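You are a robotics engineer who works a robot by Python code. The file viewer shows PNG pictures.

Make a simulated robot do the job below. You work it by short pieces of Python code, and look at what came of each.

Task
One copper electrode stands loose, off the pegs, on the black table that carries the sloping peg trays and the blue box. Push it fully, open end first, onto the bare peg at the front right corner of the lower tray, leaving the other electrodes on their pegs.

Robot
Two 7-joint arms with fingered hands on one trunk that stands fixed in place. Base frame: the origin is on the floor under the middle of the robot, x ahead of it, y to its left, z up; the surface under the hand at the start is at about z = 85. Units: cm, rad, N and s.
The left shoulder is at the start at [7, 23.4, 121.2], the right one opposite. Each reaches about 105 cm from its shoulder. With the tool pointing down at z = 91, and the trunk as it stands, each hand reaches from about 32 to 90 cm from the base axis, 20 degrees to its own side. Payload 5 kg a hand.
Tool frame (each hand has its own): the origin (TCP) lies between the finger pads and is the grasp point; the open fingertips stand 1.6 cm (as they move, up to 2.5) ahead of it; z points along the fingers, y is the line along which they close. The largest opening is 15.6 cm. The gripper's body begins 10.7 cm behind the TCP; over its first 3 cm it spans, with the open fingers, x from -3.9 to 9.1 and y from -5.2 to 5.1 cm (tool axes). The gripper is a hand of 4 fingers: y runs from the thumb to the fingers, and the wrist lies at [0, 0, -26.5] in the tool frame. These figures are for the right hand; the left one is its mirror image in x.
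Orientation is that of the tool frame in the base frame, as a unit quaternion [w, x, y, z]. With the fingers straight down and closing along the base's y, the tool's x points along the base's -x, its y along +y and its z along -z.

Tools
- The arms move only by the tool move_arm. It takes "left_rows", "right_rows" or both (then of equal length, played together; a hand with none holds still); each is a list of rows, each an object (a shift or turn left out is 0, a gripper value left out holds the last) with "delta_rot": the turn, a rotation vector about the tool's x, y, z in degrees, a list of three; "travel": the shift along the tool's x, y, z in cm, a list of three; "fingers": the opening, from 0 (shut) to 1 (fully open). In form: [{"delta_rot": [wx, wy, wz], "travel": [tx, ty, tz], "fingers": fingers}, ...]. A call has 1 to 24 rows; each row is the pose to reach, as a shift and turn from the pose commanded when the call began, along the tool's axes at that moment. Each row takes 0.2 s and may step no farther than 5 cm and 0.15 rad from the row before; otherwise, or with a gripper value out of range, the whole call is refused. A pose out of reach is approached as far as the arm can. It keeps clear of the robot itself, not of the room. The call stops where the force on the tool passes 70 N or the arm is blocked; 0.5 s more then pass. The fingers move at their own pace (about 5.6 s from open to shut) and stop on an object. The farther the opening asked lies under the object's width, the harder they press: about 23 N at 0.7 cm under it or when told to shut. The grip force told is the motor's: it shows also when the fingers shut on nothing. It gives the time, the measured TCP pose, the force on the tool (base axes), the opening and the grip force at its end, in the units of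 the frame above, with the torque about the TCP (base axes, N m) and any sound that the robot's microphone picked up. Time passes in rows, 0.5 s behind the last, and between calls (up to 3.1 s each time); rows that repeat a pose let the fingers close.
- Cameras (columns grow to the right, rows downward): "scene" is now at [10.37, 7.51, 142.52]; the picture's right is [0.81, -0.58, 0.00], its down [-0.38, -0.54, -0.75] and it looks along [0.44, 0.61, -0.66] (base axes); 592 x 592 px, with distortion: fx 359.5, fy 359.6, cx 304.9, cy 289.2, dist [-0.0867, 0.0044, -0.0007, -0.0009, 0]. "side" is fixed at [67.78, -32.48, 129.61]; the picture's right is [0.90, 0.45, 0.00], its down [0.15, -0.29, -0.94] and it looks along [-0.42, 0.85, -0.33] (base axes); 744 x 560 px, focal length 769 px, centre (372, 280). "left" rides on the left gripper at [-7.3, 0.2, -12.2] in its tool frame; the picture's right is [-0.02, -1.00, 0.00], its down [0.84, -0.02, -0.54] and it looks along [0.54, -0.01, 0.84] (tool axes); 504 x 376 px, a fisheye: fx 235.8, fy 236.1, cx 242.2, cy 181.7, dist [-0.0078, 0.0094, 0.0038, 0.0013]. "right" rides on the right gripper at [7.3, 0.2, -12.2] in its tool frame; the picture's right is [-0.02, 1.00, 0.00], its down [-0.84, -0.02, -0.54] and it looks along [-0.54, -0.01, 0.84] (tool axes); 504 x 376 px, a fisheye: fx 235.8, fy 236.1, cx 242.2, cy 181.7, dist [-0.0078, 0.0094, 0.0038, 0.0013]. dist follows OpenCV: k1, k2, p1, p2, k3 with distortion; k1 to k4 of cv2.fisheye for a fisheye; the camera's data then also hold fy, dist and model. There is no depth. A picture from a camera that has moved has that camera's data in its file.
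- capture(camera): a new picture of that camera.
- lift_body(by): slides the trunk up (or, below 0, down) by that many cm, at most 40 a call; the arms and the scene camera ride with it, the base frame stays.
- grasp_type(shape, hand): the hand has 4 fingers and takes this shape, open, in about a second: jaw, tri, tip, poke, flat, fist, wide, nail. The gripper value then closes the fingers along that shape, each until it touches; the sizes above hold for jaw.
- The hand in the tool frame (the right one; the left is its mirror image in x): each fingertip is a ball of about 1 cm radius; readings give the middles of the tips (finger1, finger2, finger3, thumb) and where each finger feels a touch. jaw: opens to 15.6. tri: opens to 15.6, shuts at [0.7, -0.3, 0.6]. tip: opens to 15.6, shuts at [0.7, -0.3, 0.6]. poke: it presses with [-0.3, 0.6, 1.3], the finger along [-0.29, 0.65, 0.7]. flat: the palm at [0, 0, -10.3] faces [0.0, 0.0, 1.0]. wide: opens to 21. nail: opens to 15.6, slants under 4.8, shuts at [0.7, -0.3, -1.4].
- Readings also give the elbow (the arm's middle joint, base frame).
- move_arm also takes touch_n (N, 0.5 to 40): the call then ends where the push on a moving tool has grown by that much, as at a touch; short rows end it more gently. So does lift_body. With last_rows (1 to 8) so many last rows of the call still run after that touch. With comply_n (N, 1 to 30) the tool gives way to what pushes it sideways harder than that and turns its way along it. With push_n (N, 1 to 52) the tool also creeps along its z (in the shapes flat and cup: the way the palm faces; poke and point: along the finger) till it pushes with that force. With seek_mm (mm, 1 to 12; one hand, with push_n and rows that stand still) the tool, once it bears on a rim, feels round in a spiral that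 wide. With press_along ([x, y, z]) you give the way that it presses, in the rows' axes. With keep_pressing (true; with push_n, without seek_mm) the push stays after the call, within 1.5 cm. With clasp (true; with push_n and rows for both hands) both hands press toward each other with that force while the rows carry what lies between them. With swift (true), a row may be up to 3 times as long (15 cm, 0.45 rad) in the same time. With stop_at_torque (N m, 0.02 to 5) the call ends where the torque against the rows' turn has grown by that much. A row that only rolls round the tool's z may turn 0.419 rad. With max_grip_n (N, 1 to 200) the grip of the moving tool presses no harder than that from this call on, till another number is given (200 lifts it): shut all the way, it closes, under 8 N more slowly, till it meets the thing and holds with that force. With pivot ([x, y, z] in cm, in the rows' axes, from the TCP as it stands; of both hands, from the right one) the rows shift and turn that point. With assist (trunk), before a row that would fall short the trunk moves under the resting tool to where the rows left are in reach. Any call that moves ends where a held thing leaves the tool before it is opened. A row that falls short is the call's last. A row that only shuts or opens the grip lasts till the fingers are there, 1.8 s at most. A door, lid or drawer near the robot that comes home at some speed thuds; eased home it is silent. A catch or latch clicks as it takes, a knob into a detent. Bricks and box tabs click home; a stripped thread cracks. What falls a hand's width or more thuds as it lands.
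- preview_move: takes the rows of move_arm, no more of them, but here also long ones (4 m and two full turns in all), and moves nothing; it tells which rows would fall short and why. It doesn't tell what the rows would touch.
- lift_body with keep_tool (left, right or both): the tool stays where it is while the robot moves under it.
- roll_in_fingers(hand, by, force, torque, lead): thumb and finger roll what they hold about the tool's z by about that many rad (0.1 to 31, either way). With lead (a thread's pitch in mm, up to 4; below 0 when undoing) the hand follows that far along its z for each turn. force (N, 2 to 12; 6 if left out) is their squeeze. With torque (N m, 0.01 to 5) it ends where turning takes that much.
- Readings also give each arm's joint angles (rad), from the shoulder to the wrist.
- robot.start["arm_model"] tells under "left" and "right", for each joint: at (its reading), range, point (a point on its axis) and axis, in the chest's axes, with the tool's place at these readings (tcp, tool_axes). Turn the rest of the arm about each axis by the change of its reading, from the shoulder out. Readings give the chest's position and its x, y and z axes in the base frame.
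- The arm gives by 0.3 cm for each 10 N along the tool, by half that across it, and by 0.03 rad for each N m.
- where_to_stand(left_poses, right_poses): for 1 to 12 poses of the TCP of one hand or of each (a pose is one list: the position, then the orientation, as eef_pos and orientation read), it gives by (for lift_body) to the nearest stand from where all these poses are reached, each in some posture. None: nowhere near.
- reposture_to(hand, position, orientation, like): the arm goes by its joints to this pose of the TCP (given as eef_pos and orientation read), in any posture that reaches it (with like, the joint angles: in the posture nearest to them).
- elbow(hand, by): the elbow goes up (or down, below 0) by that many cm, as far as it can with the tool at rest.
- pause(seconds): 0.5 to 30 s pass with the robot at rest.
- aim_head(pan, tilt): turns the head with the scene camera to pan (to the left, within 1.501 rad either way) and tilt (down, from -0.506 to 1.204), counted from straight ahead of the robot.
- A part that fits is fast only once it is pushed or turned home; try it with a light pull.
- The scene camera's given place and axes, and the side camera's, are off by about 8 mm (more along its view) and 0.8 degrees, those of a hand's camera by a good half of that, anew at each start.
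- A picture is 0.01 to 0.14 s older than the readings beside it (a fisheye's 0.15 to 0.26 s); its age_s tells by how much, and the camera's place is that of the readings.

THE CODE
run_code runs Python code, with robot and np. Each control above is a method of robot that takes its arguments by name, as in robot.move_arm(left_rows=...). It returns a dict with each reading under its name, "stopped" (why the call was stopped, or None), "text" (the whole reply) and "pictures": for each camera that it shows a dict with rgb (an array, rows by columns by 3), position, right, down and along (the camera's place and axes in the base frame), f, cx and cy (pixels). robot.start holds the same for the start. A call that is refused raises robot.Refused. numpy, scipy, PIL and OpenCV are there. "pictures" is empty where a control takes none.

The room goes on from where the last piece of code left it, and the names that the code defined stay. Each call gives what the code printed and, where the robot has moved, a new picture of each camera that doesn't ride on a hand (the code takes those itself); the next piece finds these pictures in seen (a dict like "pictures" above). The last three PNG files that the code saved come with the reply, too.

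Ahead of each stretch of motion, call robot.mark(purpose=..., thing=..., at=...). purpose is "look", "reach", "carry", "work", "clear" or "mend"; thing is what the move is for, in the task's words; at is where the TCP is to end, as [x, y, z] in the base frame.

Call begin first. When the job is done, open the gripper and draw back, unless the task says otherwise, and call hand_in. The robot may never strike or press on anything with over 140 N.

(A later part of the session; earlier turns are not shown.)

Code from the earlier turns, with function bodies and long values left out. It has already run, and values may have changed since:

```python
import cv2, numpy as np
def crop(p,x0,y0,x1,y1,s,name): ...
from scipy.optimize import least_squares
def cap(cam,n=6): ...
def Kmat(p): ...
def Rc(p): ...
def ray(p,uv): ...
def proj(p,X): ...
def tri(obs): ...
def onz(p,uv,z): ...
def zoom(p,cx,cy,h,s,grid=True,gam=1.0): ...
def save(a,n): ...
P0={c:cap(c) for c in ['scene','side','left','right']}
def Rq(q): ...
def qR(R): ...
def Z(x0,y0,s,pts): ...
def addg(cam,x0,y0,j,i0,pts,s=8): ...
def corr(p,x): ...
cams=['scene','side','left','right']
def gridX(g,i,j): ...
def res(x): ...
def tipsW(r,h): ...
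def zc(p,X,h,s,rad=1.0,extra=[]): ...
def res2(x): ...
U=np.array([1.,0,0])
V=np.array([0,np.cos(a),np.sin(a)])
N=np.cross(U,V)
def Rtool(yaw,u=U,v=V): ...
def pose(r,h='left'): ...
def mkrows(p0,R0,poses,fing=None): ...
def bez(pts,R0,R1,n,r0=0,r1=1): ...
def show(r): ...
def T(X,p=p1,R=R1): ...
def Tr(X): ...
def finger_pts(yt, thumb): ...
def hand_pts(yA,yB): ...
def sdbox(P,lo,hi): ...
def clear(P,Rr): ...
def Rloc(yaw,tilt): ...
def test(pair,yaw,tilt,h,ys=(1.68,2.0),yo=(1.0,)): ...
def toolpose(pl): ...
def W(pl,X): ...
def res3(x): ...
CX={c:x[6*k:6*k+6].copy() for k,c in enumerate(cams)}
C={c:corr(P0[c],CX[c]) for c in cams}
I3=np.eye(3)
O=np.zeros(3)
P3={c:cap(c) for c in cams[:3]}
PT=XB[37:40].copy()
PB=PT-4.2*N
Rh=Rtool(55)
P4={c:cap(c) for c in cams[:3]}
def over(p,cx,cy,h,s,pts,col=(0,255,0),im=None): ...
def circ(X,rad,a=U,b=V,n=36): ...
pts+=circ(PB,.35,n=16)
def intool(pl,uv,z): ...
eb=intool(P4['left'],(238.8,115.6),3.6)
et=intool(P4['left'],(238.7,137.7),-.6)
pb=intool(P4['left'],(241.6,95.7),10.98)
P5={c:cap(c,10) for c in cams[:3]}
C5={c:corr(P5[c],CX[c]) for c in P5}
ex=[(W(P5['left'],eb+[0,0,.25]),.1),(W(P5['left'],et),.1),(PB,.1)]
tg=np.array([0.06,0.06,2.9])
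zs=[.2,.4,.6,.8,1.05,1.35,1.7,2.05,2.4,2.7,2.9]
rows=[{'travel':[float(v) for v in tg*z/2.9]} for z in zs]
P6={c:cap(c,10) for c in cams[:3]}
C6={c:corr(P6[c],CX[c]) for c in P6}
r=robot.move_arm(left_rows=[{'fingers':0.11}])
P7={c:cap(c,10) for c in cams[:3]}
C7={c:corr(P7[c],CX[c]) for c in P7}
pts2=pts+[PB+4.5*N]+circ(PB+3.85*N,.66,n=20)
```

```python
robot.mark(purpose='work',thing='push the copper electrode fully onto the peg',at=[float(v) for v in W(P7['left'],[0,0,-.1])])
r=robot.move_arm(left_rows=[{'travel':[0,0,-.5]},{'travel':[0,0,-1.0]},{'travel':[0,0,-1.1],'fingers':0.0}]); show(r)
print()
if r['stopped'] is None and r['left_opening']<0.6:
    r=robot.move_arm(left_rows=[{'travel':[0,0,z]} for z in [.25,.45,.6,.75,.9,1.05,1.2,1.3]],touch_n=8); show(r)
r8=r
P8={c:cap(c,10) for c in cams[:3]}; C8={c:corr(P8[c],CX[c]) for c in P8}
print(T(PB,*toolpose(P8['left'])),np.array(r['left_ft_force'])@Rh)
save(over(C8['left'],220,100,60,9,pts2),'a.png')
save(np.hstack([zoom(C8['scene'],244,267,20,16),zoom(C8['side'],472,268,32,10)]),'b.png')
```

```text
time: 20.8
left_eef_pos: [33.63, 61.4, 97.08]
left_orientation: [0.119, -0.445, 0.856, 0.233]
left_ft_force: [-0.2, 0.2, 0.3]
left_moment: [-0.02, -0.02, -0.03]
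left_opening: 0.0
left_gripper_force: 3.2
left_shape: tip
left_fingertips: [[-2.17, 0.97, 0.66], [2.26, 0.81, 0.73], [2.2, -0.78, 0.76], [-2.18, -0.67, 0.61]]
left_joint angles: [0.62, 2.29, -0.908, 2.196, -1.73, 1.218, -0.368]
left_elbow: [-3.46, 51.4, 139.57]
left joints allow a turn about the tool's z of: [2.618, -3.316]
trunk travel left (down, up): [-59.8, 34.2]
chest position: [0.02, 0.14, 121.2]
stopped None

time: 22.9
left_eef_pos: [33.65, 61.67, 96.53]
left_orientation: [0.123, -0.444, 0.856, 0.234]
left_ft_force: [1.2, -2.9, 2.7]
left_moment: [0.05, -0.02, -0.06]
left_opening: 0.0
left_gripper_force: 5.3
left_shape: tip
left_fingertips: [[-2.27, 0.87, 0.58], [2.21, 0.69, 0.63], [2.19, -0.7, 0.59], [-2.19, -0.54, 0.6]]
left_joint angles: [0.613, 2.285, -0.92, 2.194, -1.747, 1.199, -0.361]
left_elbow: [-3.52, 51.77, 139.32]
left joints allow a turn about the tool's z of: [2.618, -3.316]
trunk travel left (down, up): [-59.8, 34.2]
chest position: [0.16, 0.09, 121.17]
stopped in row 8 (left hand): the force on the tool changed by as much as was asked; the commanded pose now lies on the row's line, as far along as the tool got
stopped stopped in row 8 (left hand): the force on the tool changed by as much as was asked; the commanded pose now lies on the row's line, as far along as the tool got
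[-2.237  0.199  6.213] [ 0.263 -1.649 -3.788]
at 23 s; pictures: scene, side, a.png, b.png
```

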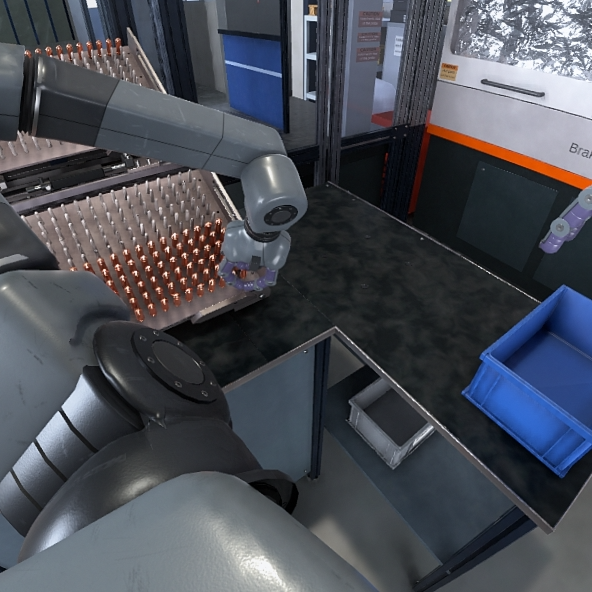

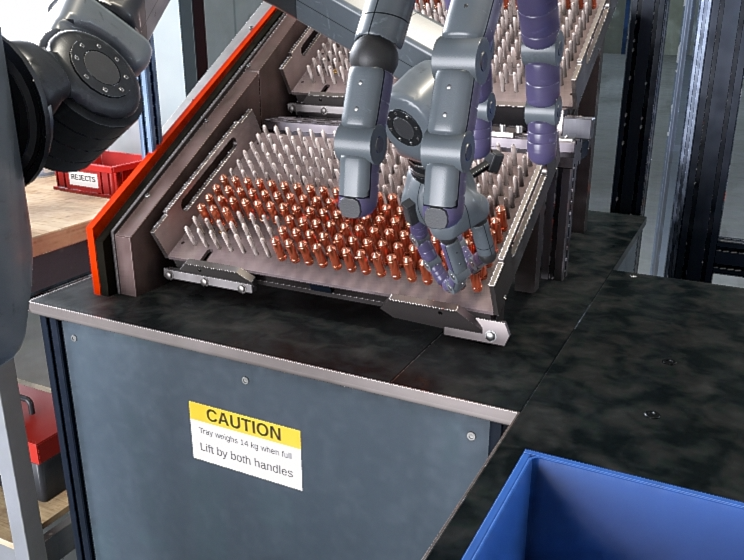

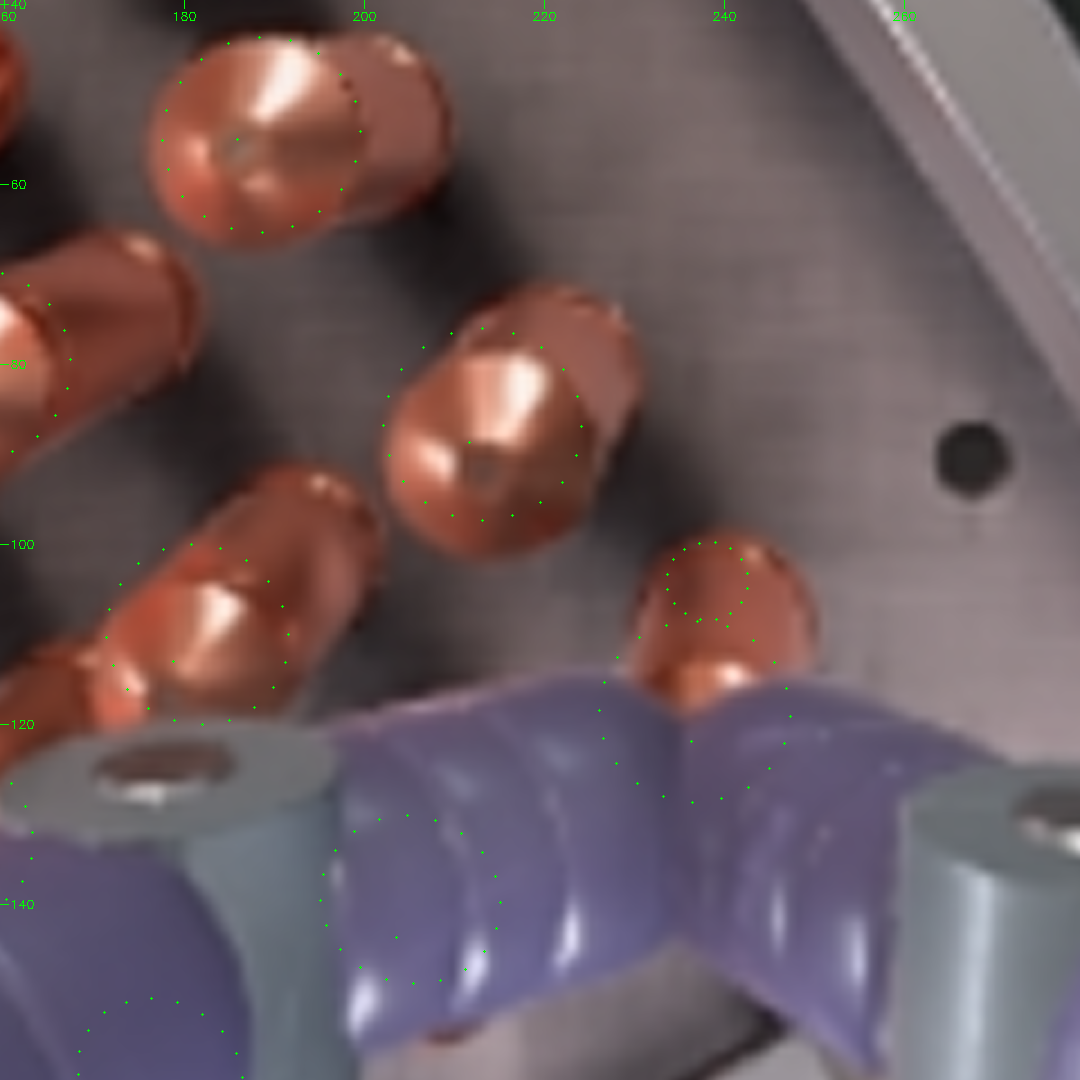

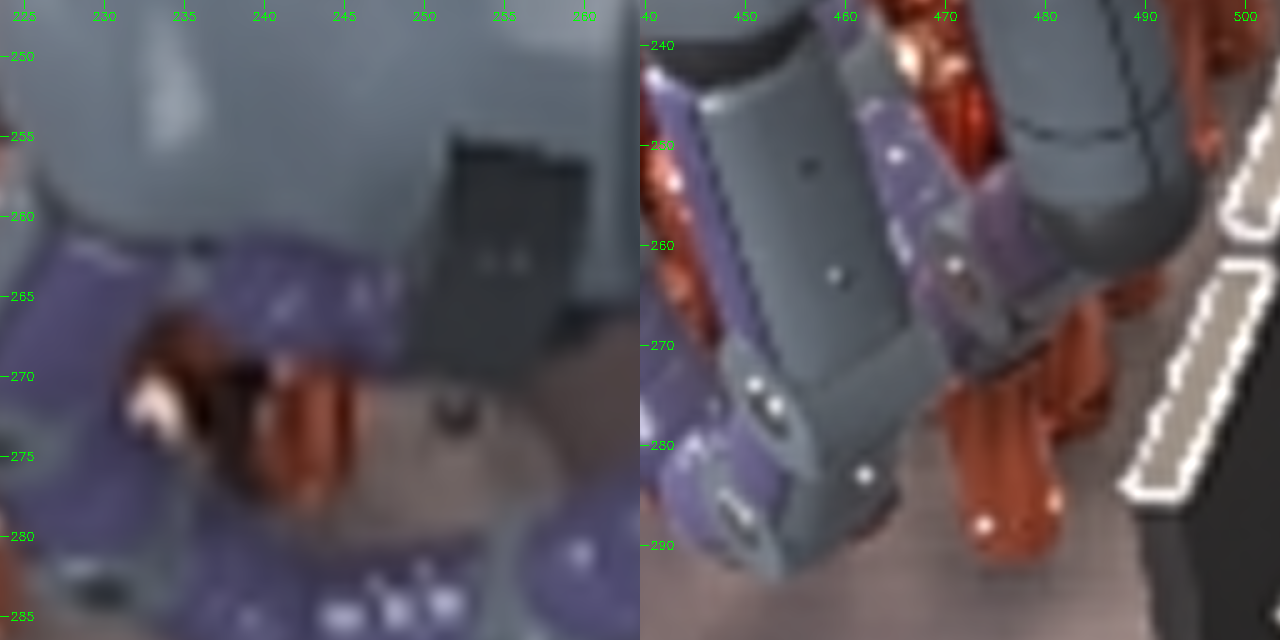

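```python
from scipy.ndimage import map_coordinates
def foot(p,x,y):
    im=p['rgb'].astype(float); red=im[...,0]-im[...,2]; out=[]
    for dx in (-1.5,0,1.5):
        ys=np.arange(y-2.5,y+4,.05); v=map_coordinates(red,[ys,np.full_like(ys,x+dx)],order=1)
        th=(v[:10].mean()+v[-15:].mean())/2; out.append(ys[np.where(v>th)[0][-1]])
    return np.mean(out)
for i in range(6,-1,-1):
    q=proj(C['side'],PB-2.51*i*U); p=P8['side'] if i==0 else P0['side']
    f=foot(p,q[0],q[1]+3); print(i,q,round(f,2),round(f-q[1],2), round(foot(P7['side'] if i==0 else P8['side'],q[0],q[1]+3),2))
print('px per cm along peg',proj(C['side'],PB+N)-proj(C['side'],PB))
save(np.vstack([zoom(P0['side'],450,275,45,12)[300:850],zoom(P8['side'],450,275,45,12)[300:850]]),'a.png')
```

```text
6 [381.071 273.477] 276.61 3.13 276.63
5 [396.302 275.945] 279.46 3.52 279.48
4 [411.817 278.46 ] 281.61 3.15 281.63
3 [427.626 281.022] 284.52 3.5 284.51
2 [443.735 283.633] 287.0 3.37 290.58
1 [460.153 286.294] 289.61 3.32 293.24
0 [476.891 289.006] 291.59 2.58 291.59
px per cm along peg [-0.892 -4.697]
at 23 s; pictures: a.png
```

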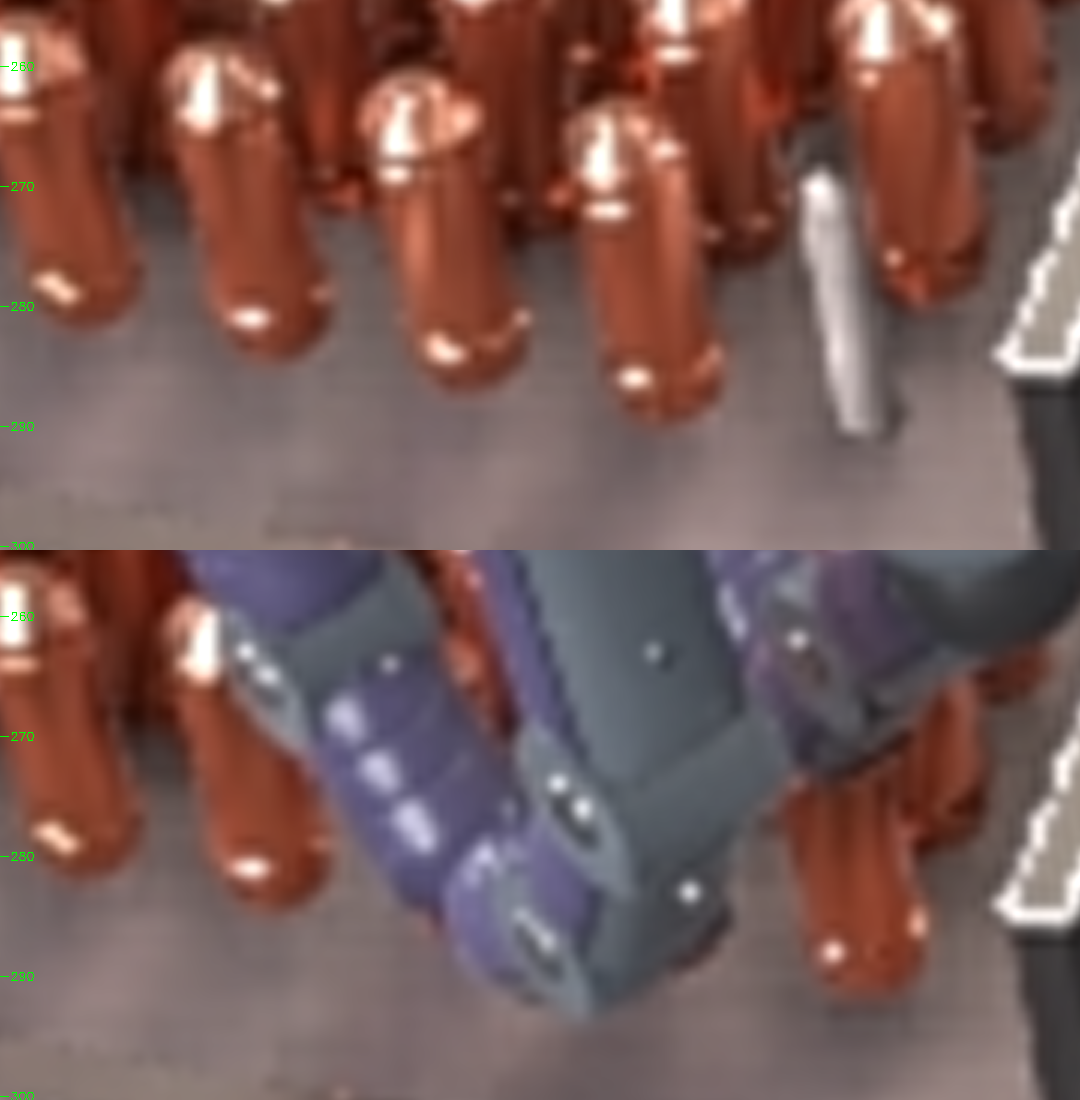

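```python
save(zoom(P7['left'],165,75,75,9),'a.png')
save(np.hstack([zoom(P7['left'],228,104,36,12),zoom(P6['left'],228,104,36,12)]),'b.png')
```

```text
at 23 s; pictures: a.png, b.png
```

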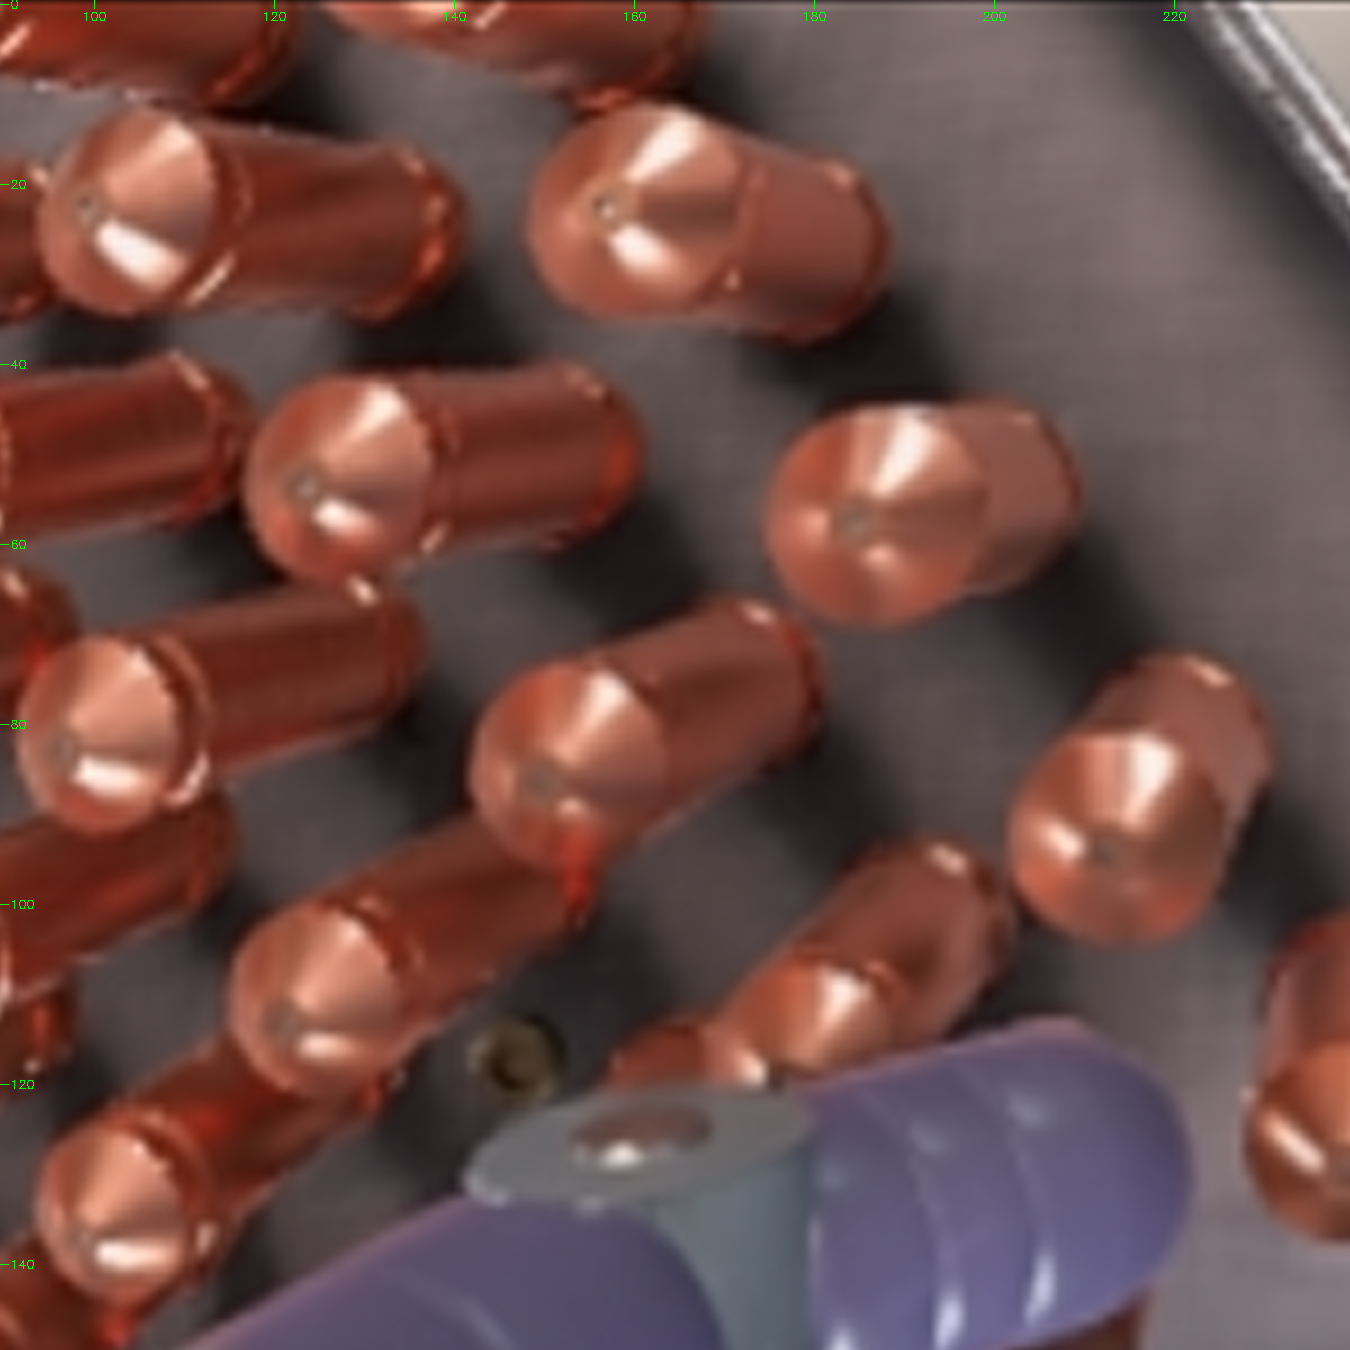

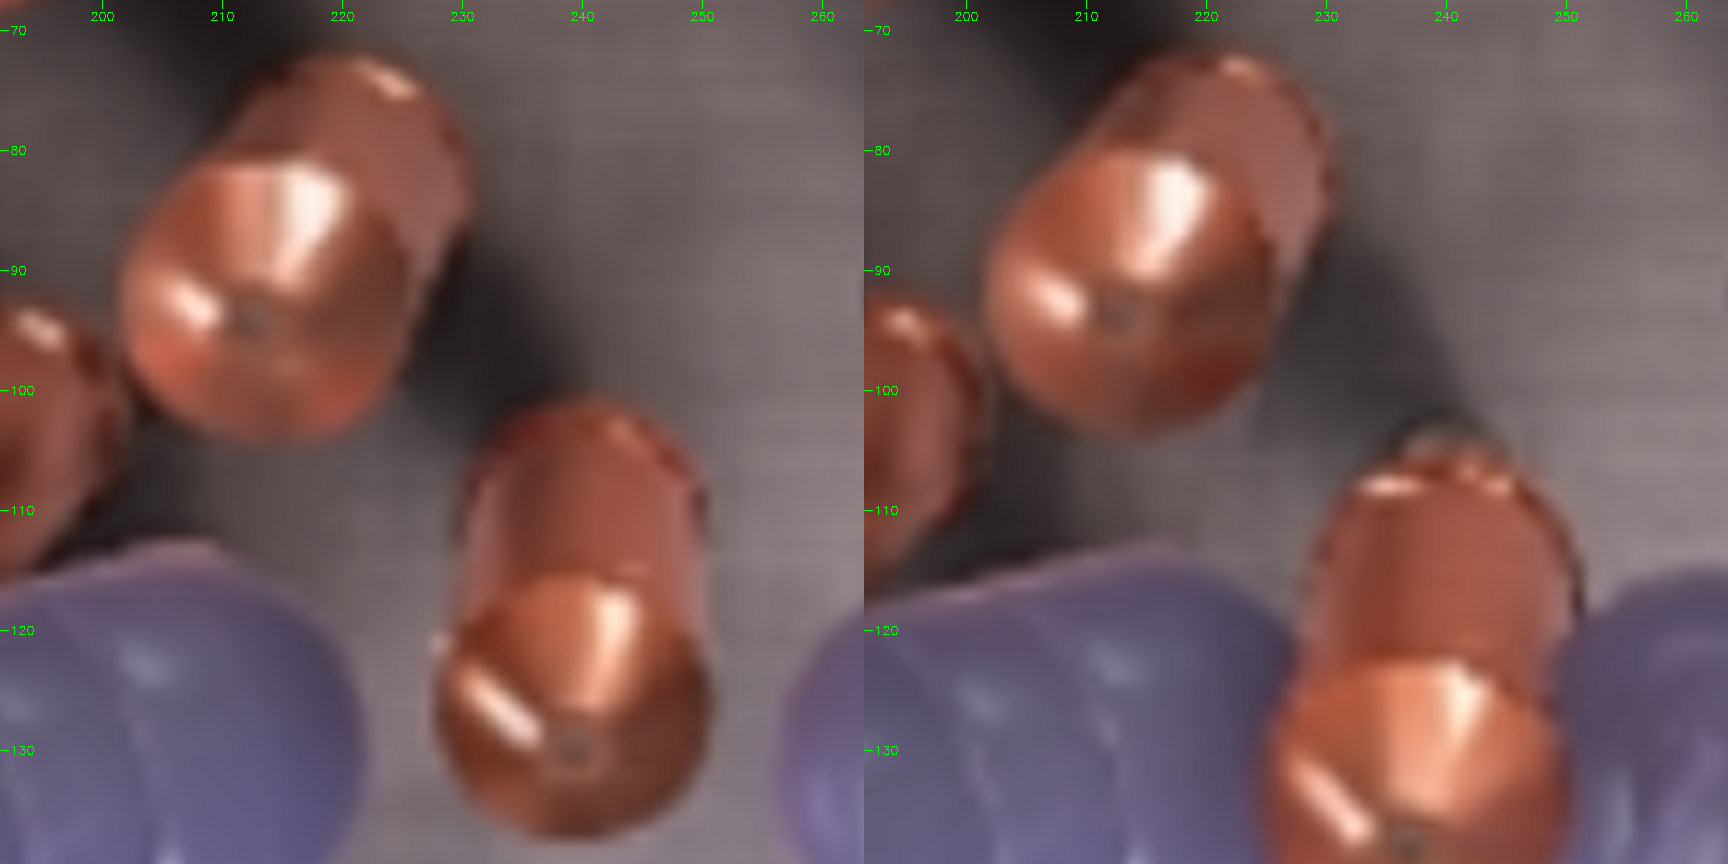

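```python
ij=[(0,1),(0,2),(0,3),(1,2),(1,3),(1,4),(2,3),(2,2),(3,2),(1,0)]
uv=np.array(Z(90,0,9,[(1105,850),(852,524),(605,209),(542,781),(308,488),(90,205),(66,747),(284,1021),(84,1244)])+[(204.2,153.3)])
def GX(i,j,n,sv=2.5): return PB-2.5*i*U+sv*j*V+n*N
f=lambda x: np.r_[(proj(corr(C7['left'],x),[GX(i,j,4.5) for i,j in ij])-uv).ravel(),x[:3]*.3,x[3:]*10]
o=least_squares(f,np.zeros(6));print(o.x,o.fun[:20]);c7=corr(C7['left'],o.x)
print('tip pred',proj(c7,GX(0,0,4.5)),'seen (239.3,129.9)','per cm N',proj(c7,GX(0,0,5.5))-proj(c7,GX(0,0,4.5)),'per cm V',proj(c7,GX(0,0,4.5)+V)-proj(c7,GX(0,0,4.5)))
im=P7['left']['rgb'].astype(float); red=(im[...,0]-im[...,2])
for i,j in [(0,0),(0,1),(0,2),(0,3),(1,1),(1,2),(1,3)]:
    B=GX(i,j,.25);d=c7['position']-B;a0=np.arctan2(d@V,d@U);Q=[]
    for t in a0+np.linspace(-1.3,1.3,15):
        e=np.cos(t)*U+np.sin(t)*V;rs=np.arange(.6,1.05,.005);q=proj(c7,B+rs[:,None]*e);v=map_coordinates(red,[q[:,1],q[:,0]],order=3)
        g=-np.gradient(v);g[rs<.66]=0; w=np.clip(g-.5*g.max(),0,None);Q.append((t,(rs*w).sum()/w.sum()))
    Q=np.array(Q);s=np.linalg.lstsq(np.c_[np.cos(Q[:,0]),np.sin(Q[:,0])],Q[:,1]-.76,rcond=None)[0];print((i,j),'foot offset u,v',s,np.round(Q[:,1],2))
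pp=[]
for i in range(3):
    for j in range(4): pp+=circ(GX(i,j,.25),.78,n=30)+[GX(i,j,4.5)]
save(over(c7,205,90,55,12,pp),'a.png')
```

```text
[-0.162 -0.129  0.326  0.016 -0.    -0.001] [ 0.163  0.272  0.183 -0.302  0.05  -0.253  0.019  0.034 -0.184 -0.344  0.113  0.668 -0.231  0.205  0.226  0.349 -0.177 -0.523 -0.197 -0.088]
tip pred [239.184 130.397] seen (239.3,129.9) per cm N [-0.395  6.487] per cm V [-10.389 -14.201]
(0, 0) foot offset u,v [-0.034 -0.009] [0.72 0.73 0.72 0.72 0.72 0.73 0.74 0.74 0.74 0.74 0.74 0.76 0.75 0.76 0.76]
(0, 1) foot offset u,v [0.005 0.022] [0.76 0.76 0.76 0.76 0.76 0.76 0.76 0.76 0.77 0.78 0.78 0.79 0.79 0.79 0.79]
(0, 2) foot offset u,v [-0.003  0.038] [0.74 0.73 0.72 0.72 0.73 0.73 0.73 0.74 0.75 0.75 0.75 0.75 0.78 0.79 0.81]
(0, 3) foot offset u,v [0.003 0.051] [0.71 0.71 0.71 0.7  0.71 0.71 0.71 0.73 0.73 0.74 0.74 0.74 0.75 0.76 0.79]
(1, 1) foot offset u,v [-0.028  0.04 ] [0.74 0.72 0.72 0.71 0.7  0.68 0.7  0.75 0.79 0.8  0.79 0.77 0.75 0.77 0.81]
(1, 2) foot offset u,v [-0.023  0.037] [0.71 0.71 0.71 0.71 0.72 0.74 0.75 0.75 0.74 0.72 0.72 0.73 0.76 0.77 0.8 ]
(1, 3) foot offset u,v [-0.006  0.052] [0.71 0.7  0.7  0.71 0.7  0.71 0.72 0.73 0.74 0.75 0.76 0.76 0.75 0.76 0.79]
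at 23 s; pictures: a.png
```

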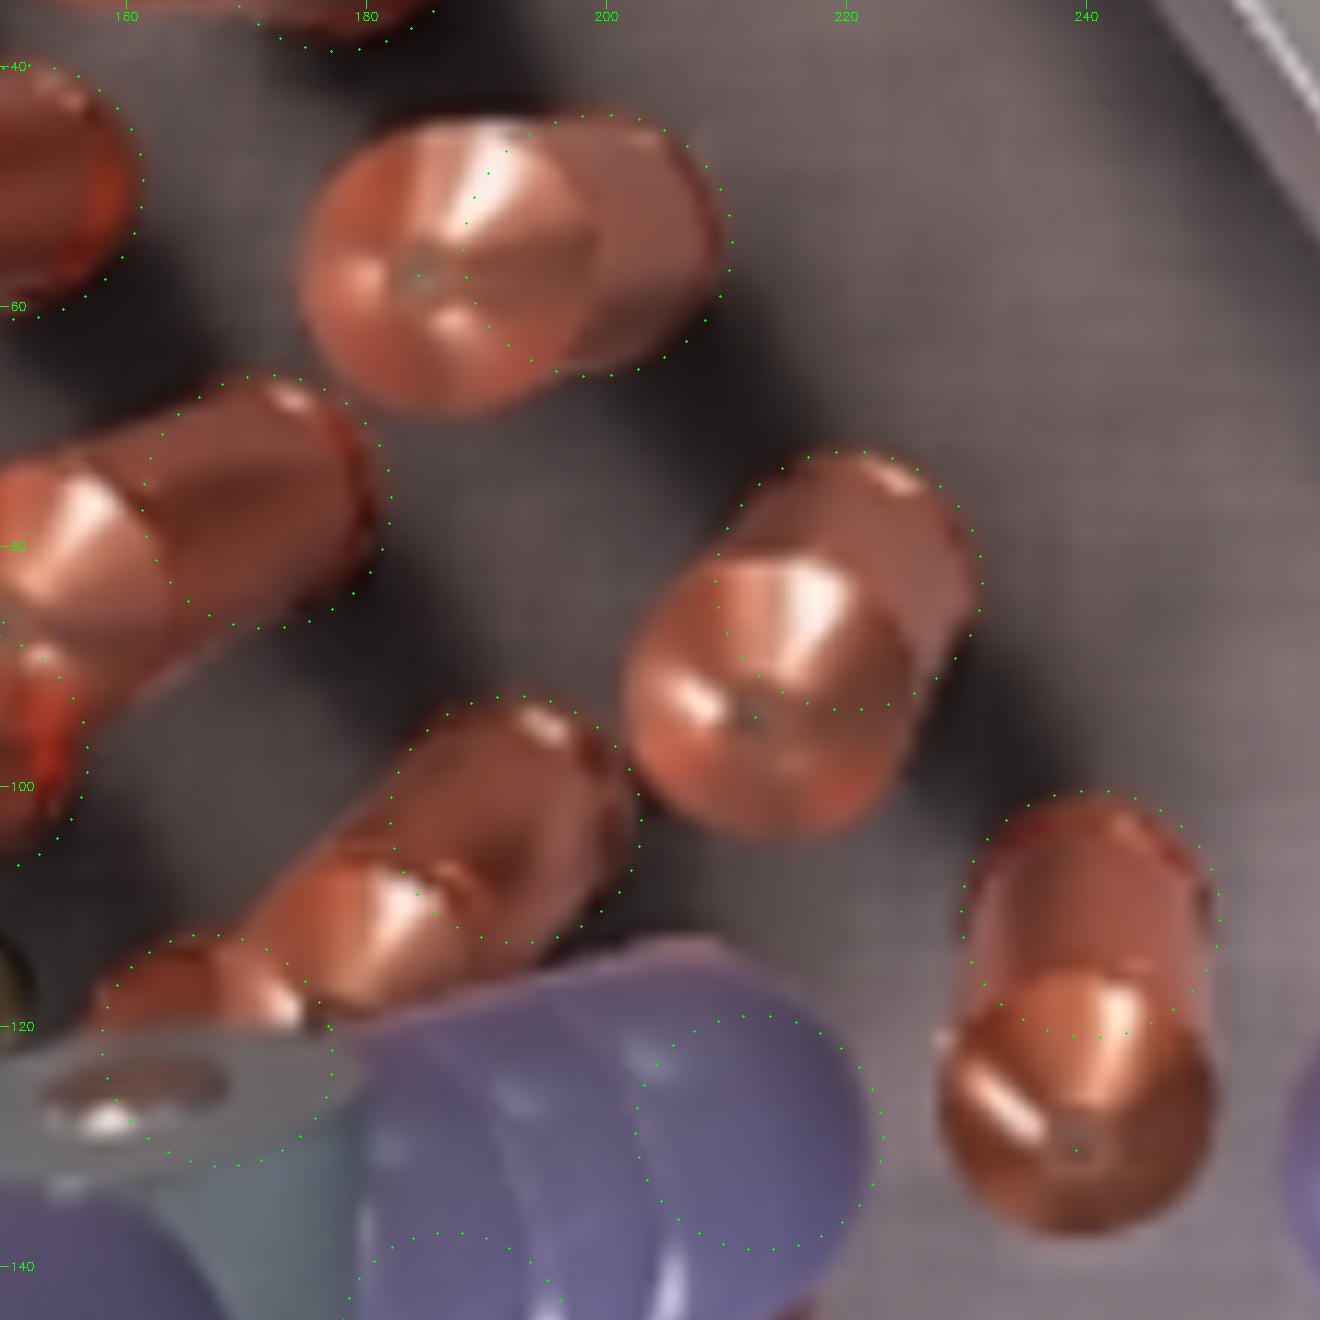

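```python
r=robot.move_arm(left_rows=[{'travel':[0,0,0]}]*6,push_n=20); show(r); r9=r
P9={c:cap(c,10) for c in cams[:3]}; C9={c:corr(P9[c],CX[c]) for c in P9}
print(T(PB,*toolpose(P9['left'])),np.array(r['left_ft_force'])@Rh)
q=proj(C['side'],PB);print('foot',foot(P9['side'],q[0],q[1]+3))
save(np.hstack([zoom(P8['left'],228,104,36,10),zoom(P9['left'],228,104,36,10)]),'a.png')
save(np.hstack([zoom(P8['side'],472,275,24,14),zoom(P9['side'],472,275,24,14)]),'b.png')
```

```text
time: 24.2
left_eef_pos: [33.73, 61.63, 96.35]
left_orientation: [0.128, -0.443, 0.856, 0.236]
left_ft_force: [-0.8, -8.4, 15.3]
left_mean force: [-0.77, -8.09, 12.38]
left_moment: [0.4, -0.17, -0.08]
left_opening: 0.0
left_gripper_force: 4.3
left_shape: tip
left_fingertips: [[-2.25, 0.98, 0.66], [2.23, 0.64, 0.67], [2.23, -0.67, 0.69], [-2.28, -0.43, 0.5]]
left_touch: [[-2.22, 0.74, 1.49], -, -, [-2.18, -0.16, 1.32]]
left_joint angles: [0.607, 2.281, -0.923, 2.194, -1.765, 1.19, -0.349]
left_elbow: [-3.38, 51.9, 139.7]
left joints allow a turn about the tool's z of: [2.618, -3.316]
trunk travel left (down, up): [-59.8, 34.2]
chest position: [-0.05, -0.3, 121.16]
stopped None
[-2.234  0.197  5.854] [  0.151   0.871 -17.45 ]
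foot 291.5894253226714
at 24 s; pictures: scene, side, a.png, b.png
```

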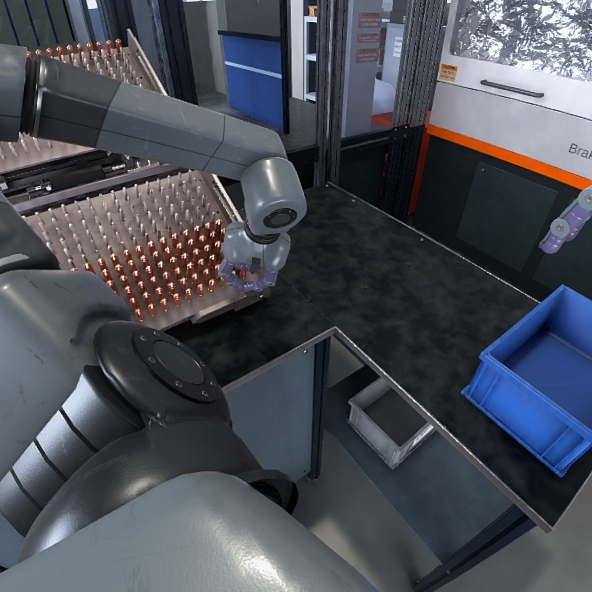

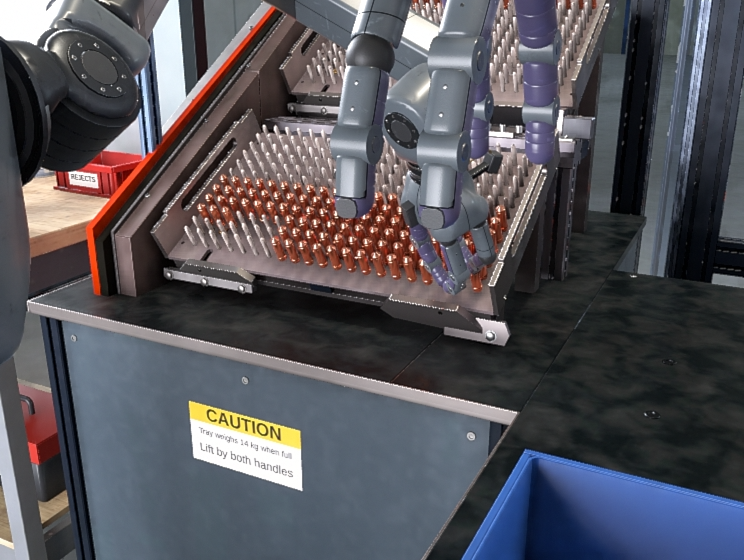

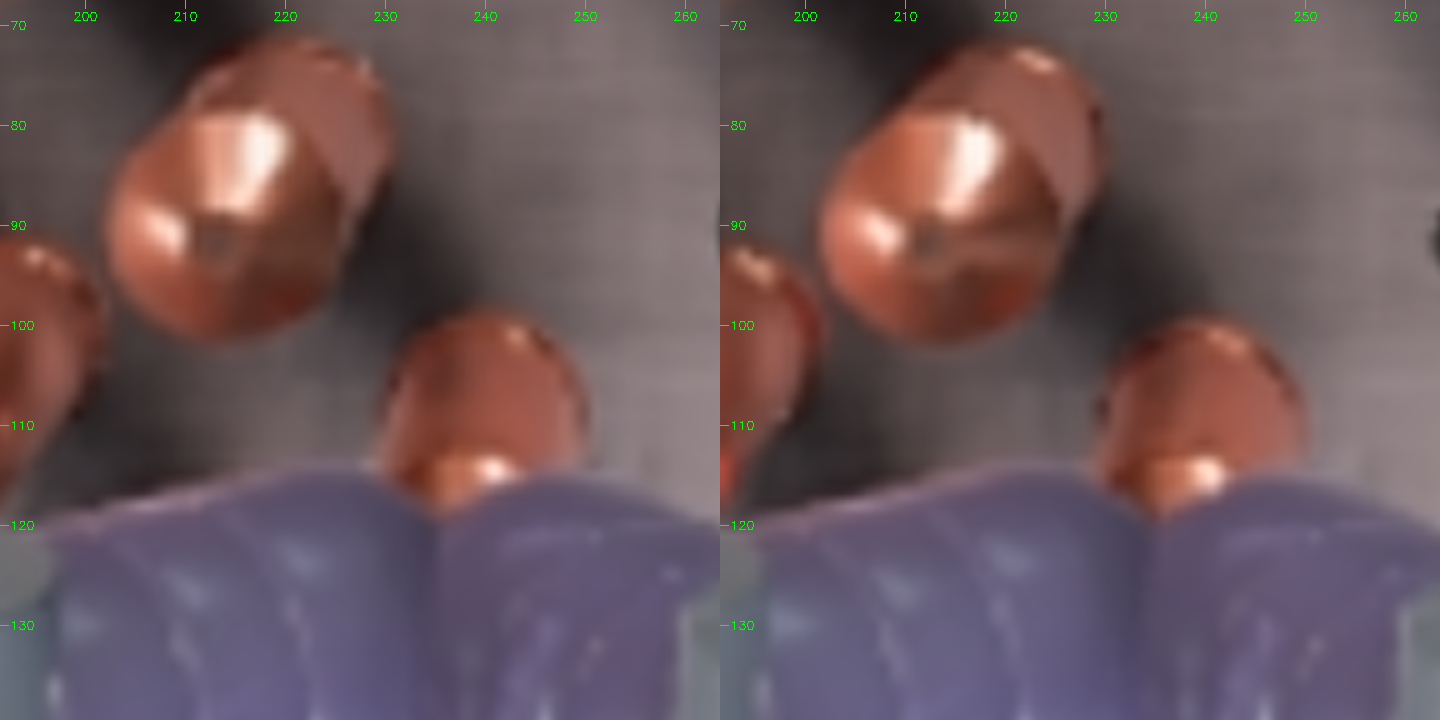

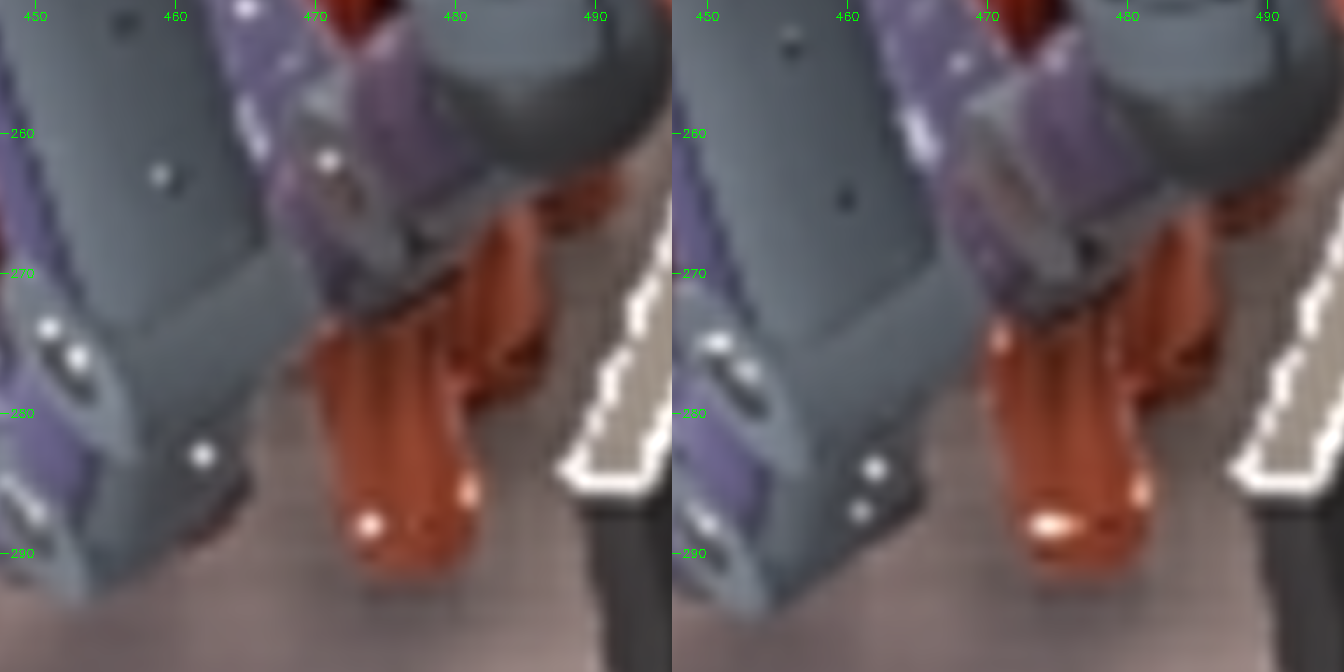

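```python
p0,_=pose(r)
pe=p0+15*N+np.array([8,0,2.])
path=bez([p0,p0+10*N,pe],Rh,Rh,16)
rows=mkrows(p0,Rh,path)
for row,(p,_) in zip(rows,path):
    if (p-p0)@N>2.5: row['fingers']=0.55
pv=robot.preview_move(left_rows=rows);print(pv['text'])
if 'every row is in reach' in pv['text']:
    robot.mark(purpose='clear',thing='copper electrode on the corner peg',at=[float(v) for v in pe])
    r=robot.move_arm(left_rows=rows); show(r)
PA={c:cap(c,8) for c in cams[:3]}
save(np.hstack([zoom(P0['side'],440,260,70,5),zoom(PA['side'],440,260,70,5)]),'a.png')
save(np.hstack([zoom(P0['scene'],215,260,60,6),zoom(PA['scene'],215,260,60,6)]),'b.png')
save(cv2.resize(PA['left']['rgb'],None,fx=2.5,fy=2.5,interpolation=cv2.INTER_CUBIC),'c.png')
```

```text
every row is in reach
left fingertips at the last pose, as now bent (base frame): [[42.1, 57.1, 111.2], [39.8, 53.8, 109.2], [41.0, 53.2, 108.8], [43.2, 56.3, 110.9]]
time: 27.8
left_eef_pos: [41.68, 54.78, 110.49]
left_orientation: [0.12, -0.445, 0.857, 0.233]
left_ft_force: [0.1, 0.7, -0.1]
left_moment: [-0.01, 0.04, -0.01]
left_opening: 8.5
left_gripper_force: 0.1
left_shape: tip
left_fingertips: [[-2.16, 5.27, 0.59], [2.24, 5.22, 0.68], [2.16, -5.24, 0.64], [-2.18, -5.24, 0.56]]
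left_joint angles: [0.457, 2.178, -0.368, 2.058, -1.538, 1.578, -0.38]
left_elbow: [1.26, 52.99, 139.81]
left joints allow a turn about the tool's z of: [2.618, -3.316]
trunk travel left (down, up): [-59.8, 34.2]
chest position: [-0.02, 0.01, 121.24]
stopped None
at 28 s; pictures: scene, side, a.png, b.png, c.png
```

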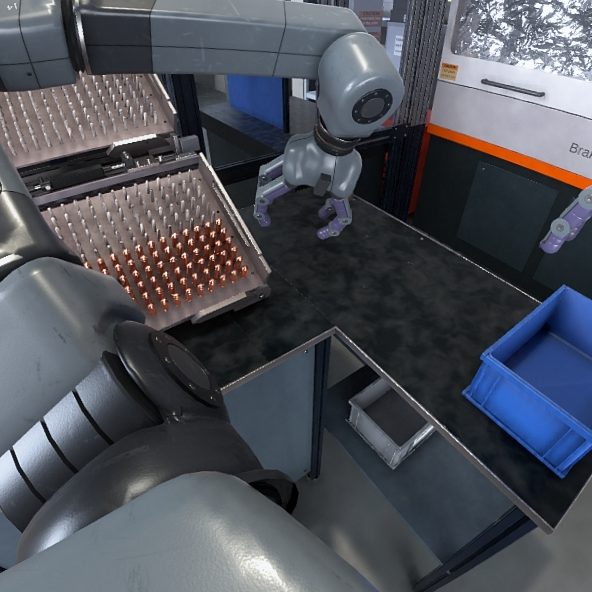

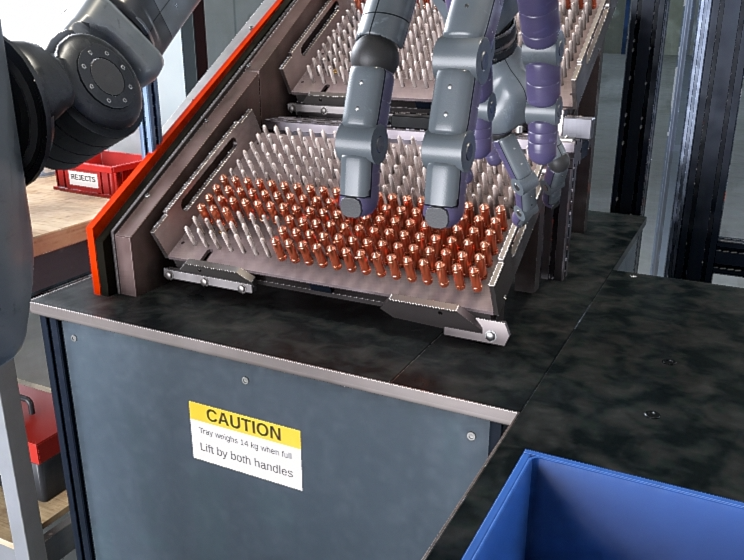

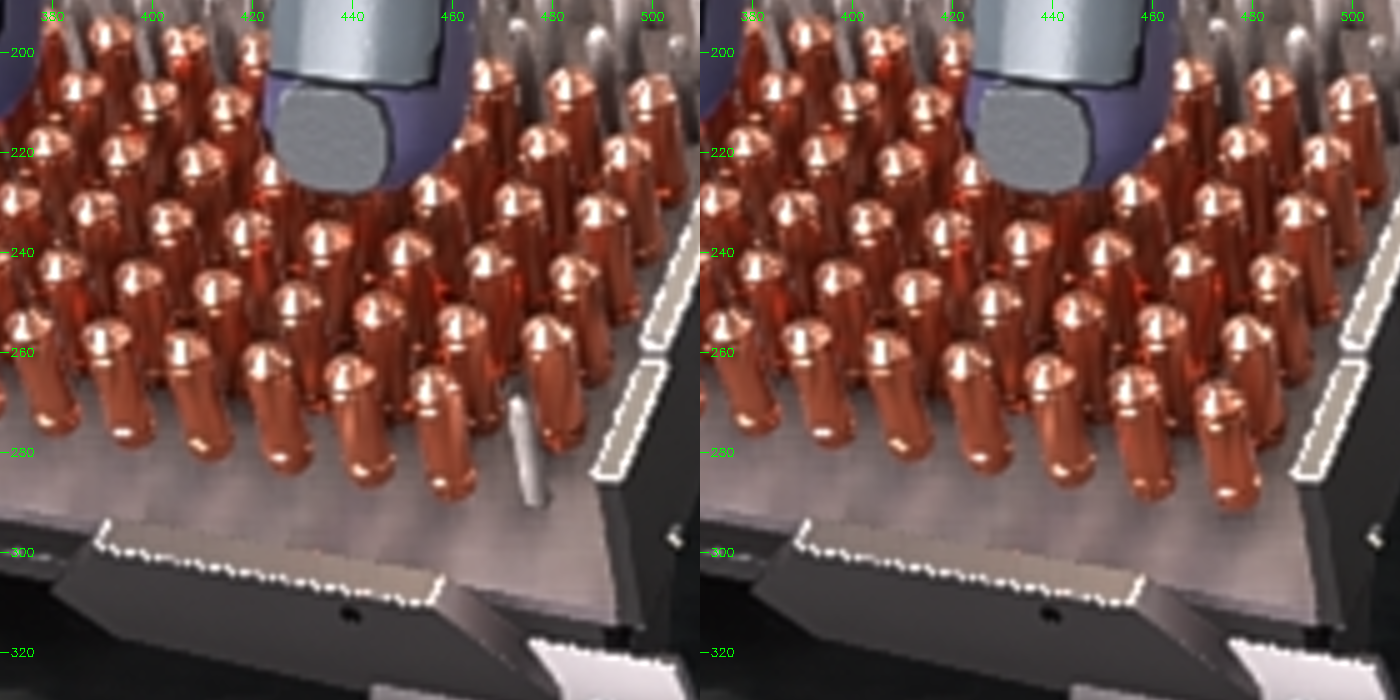

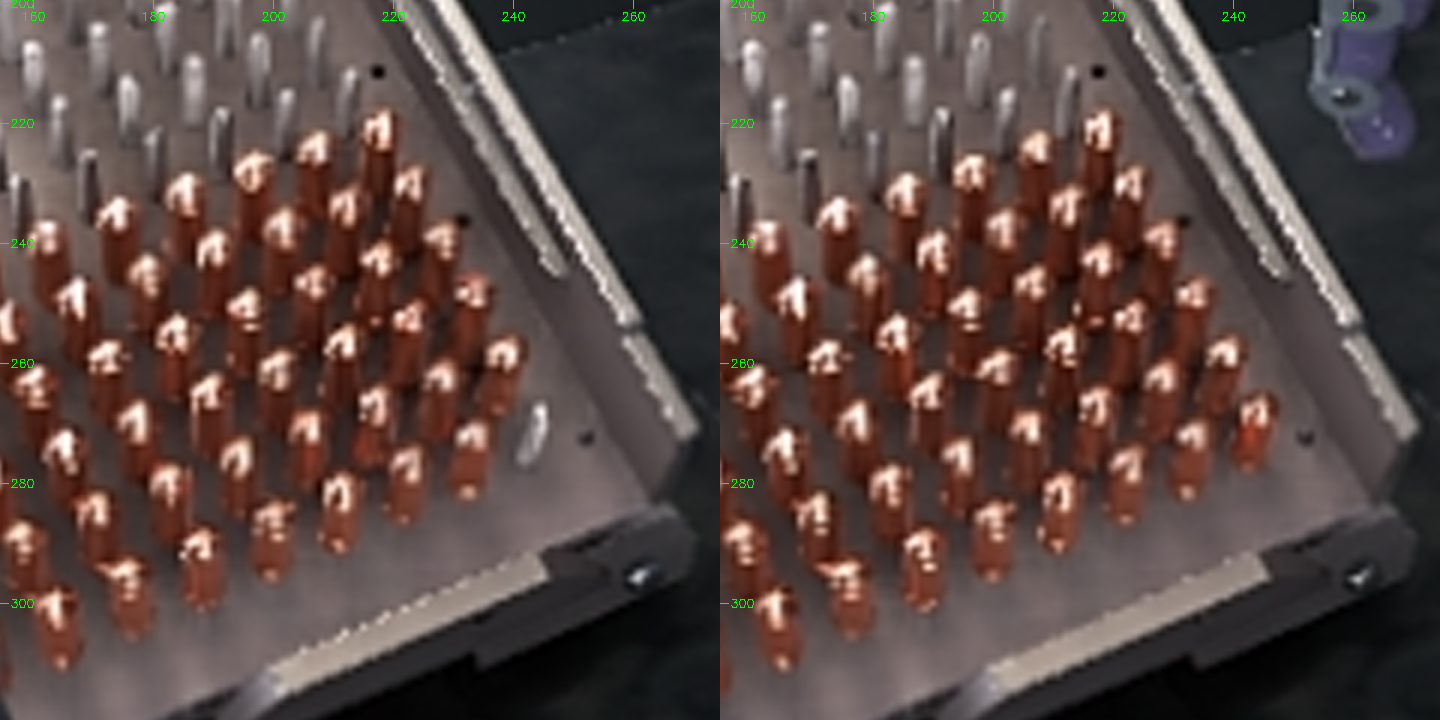

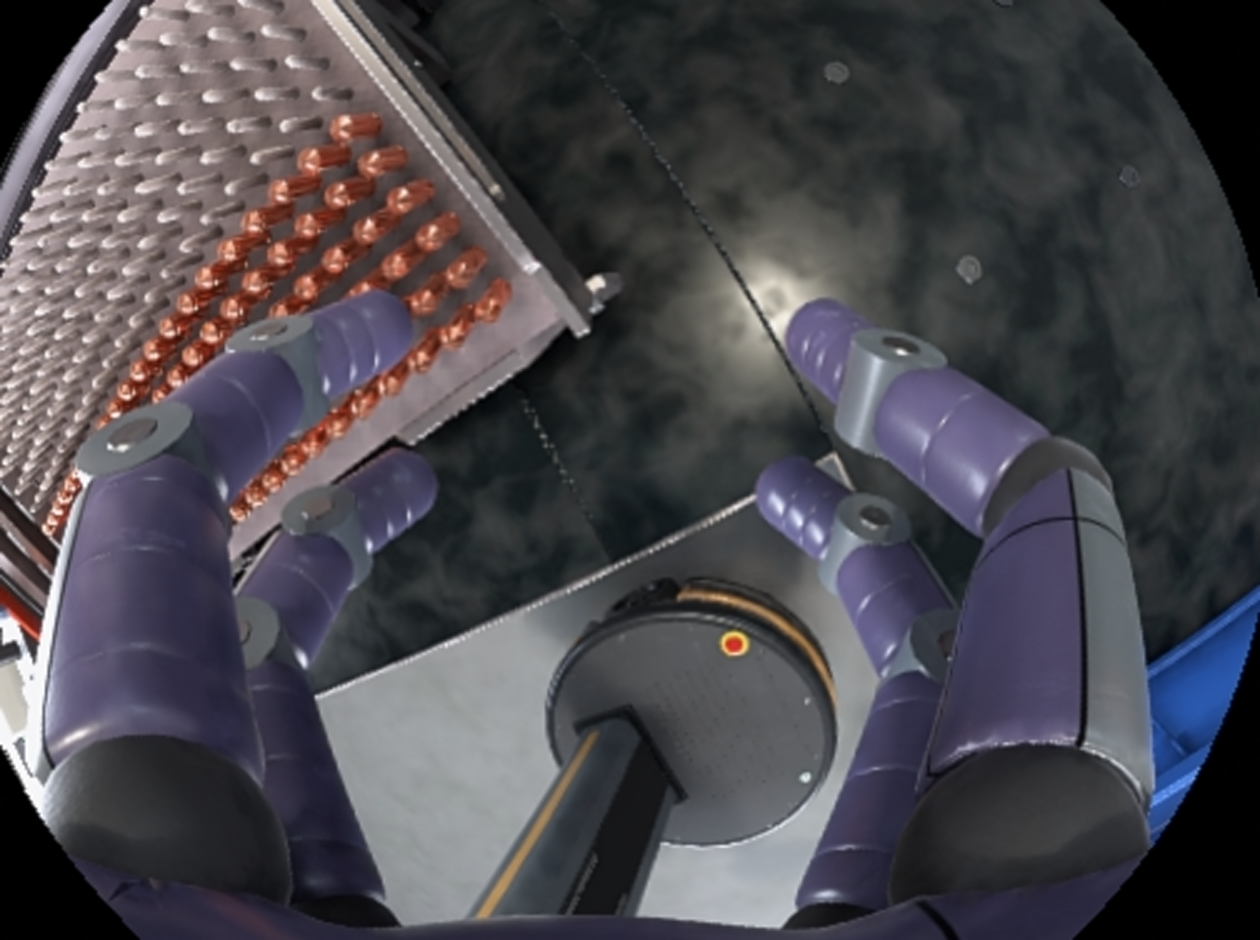

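Request:
hand_in()

```text
Handed in.
```

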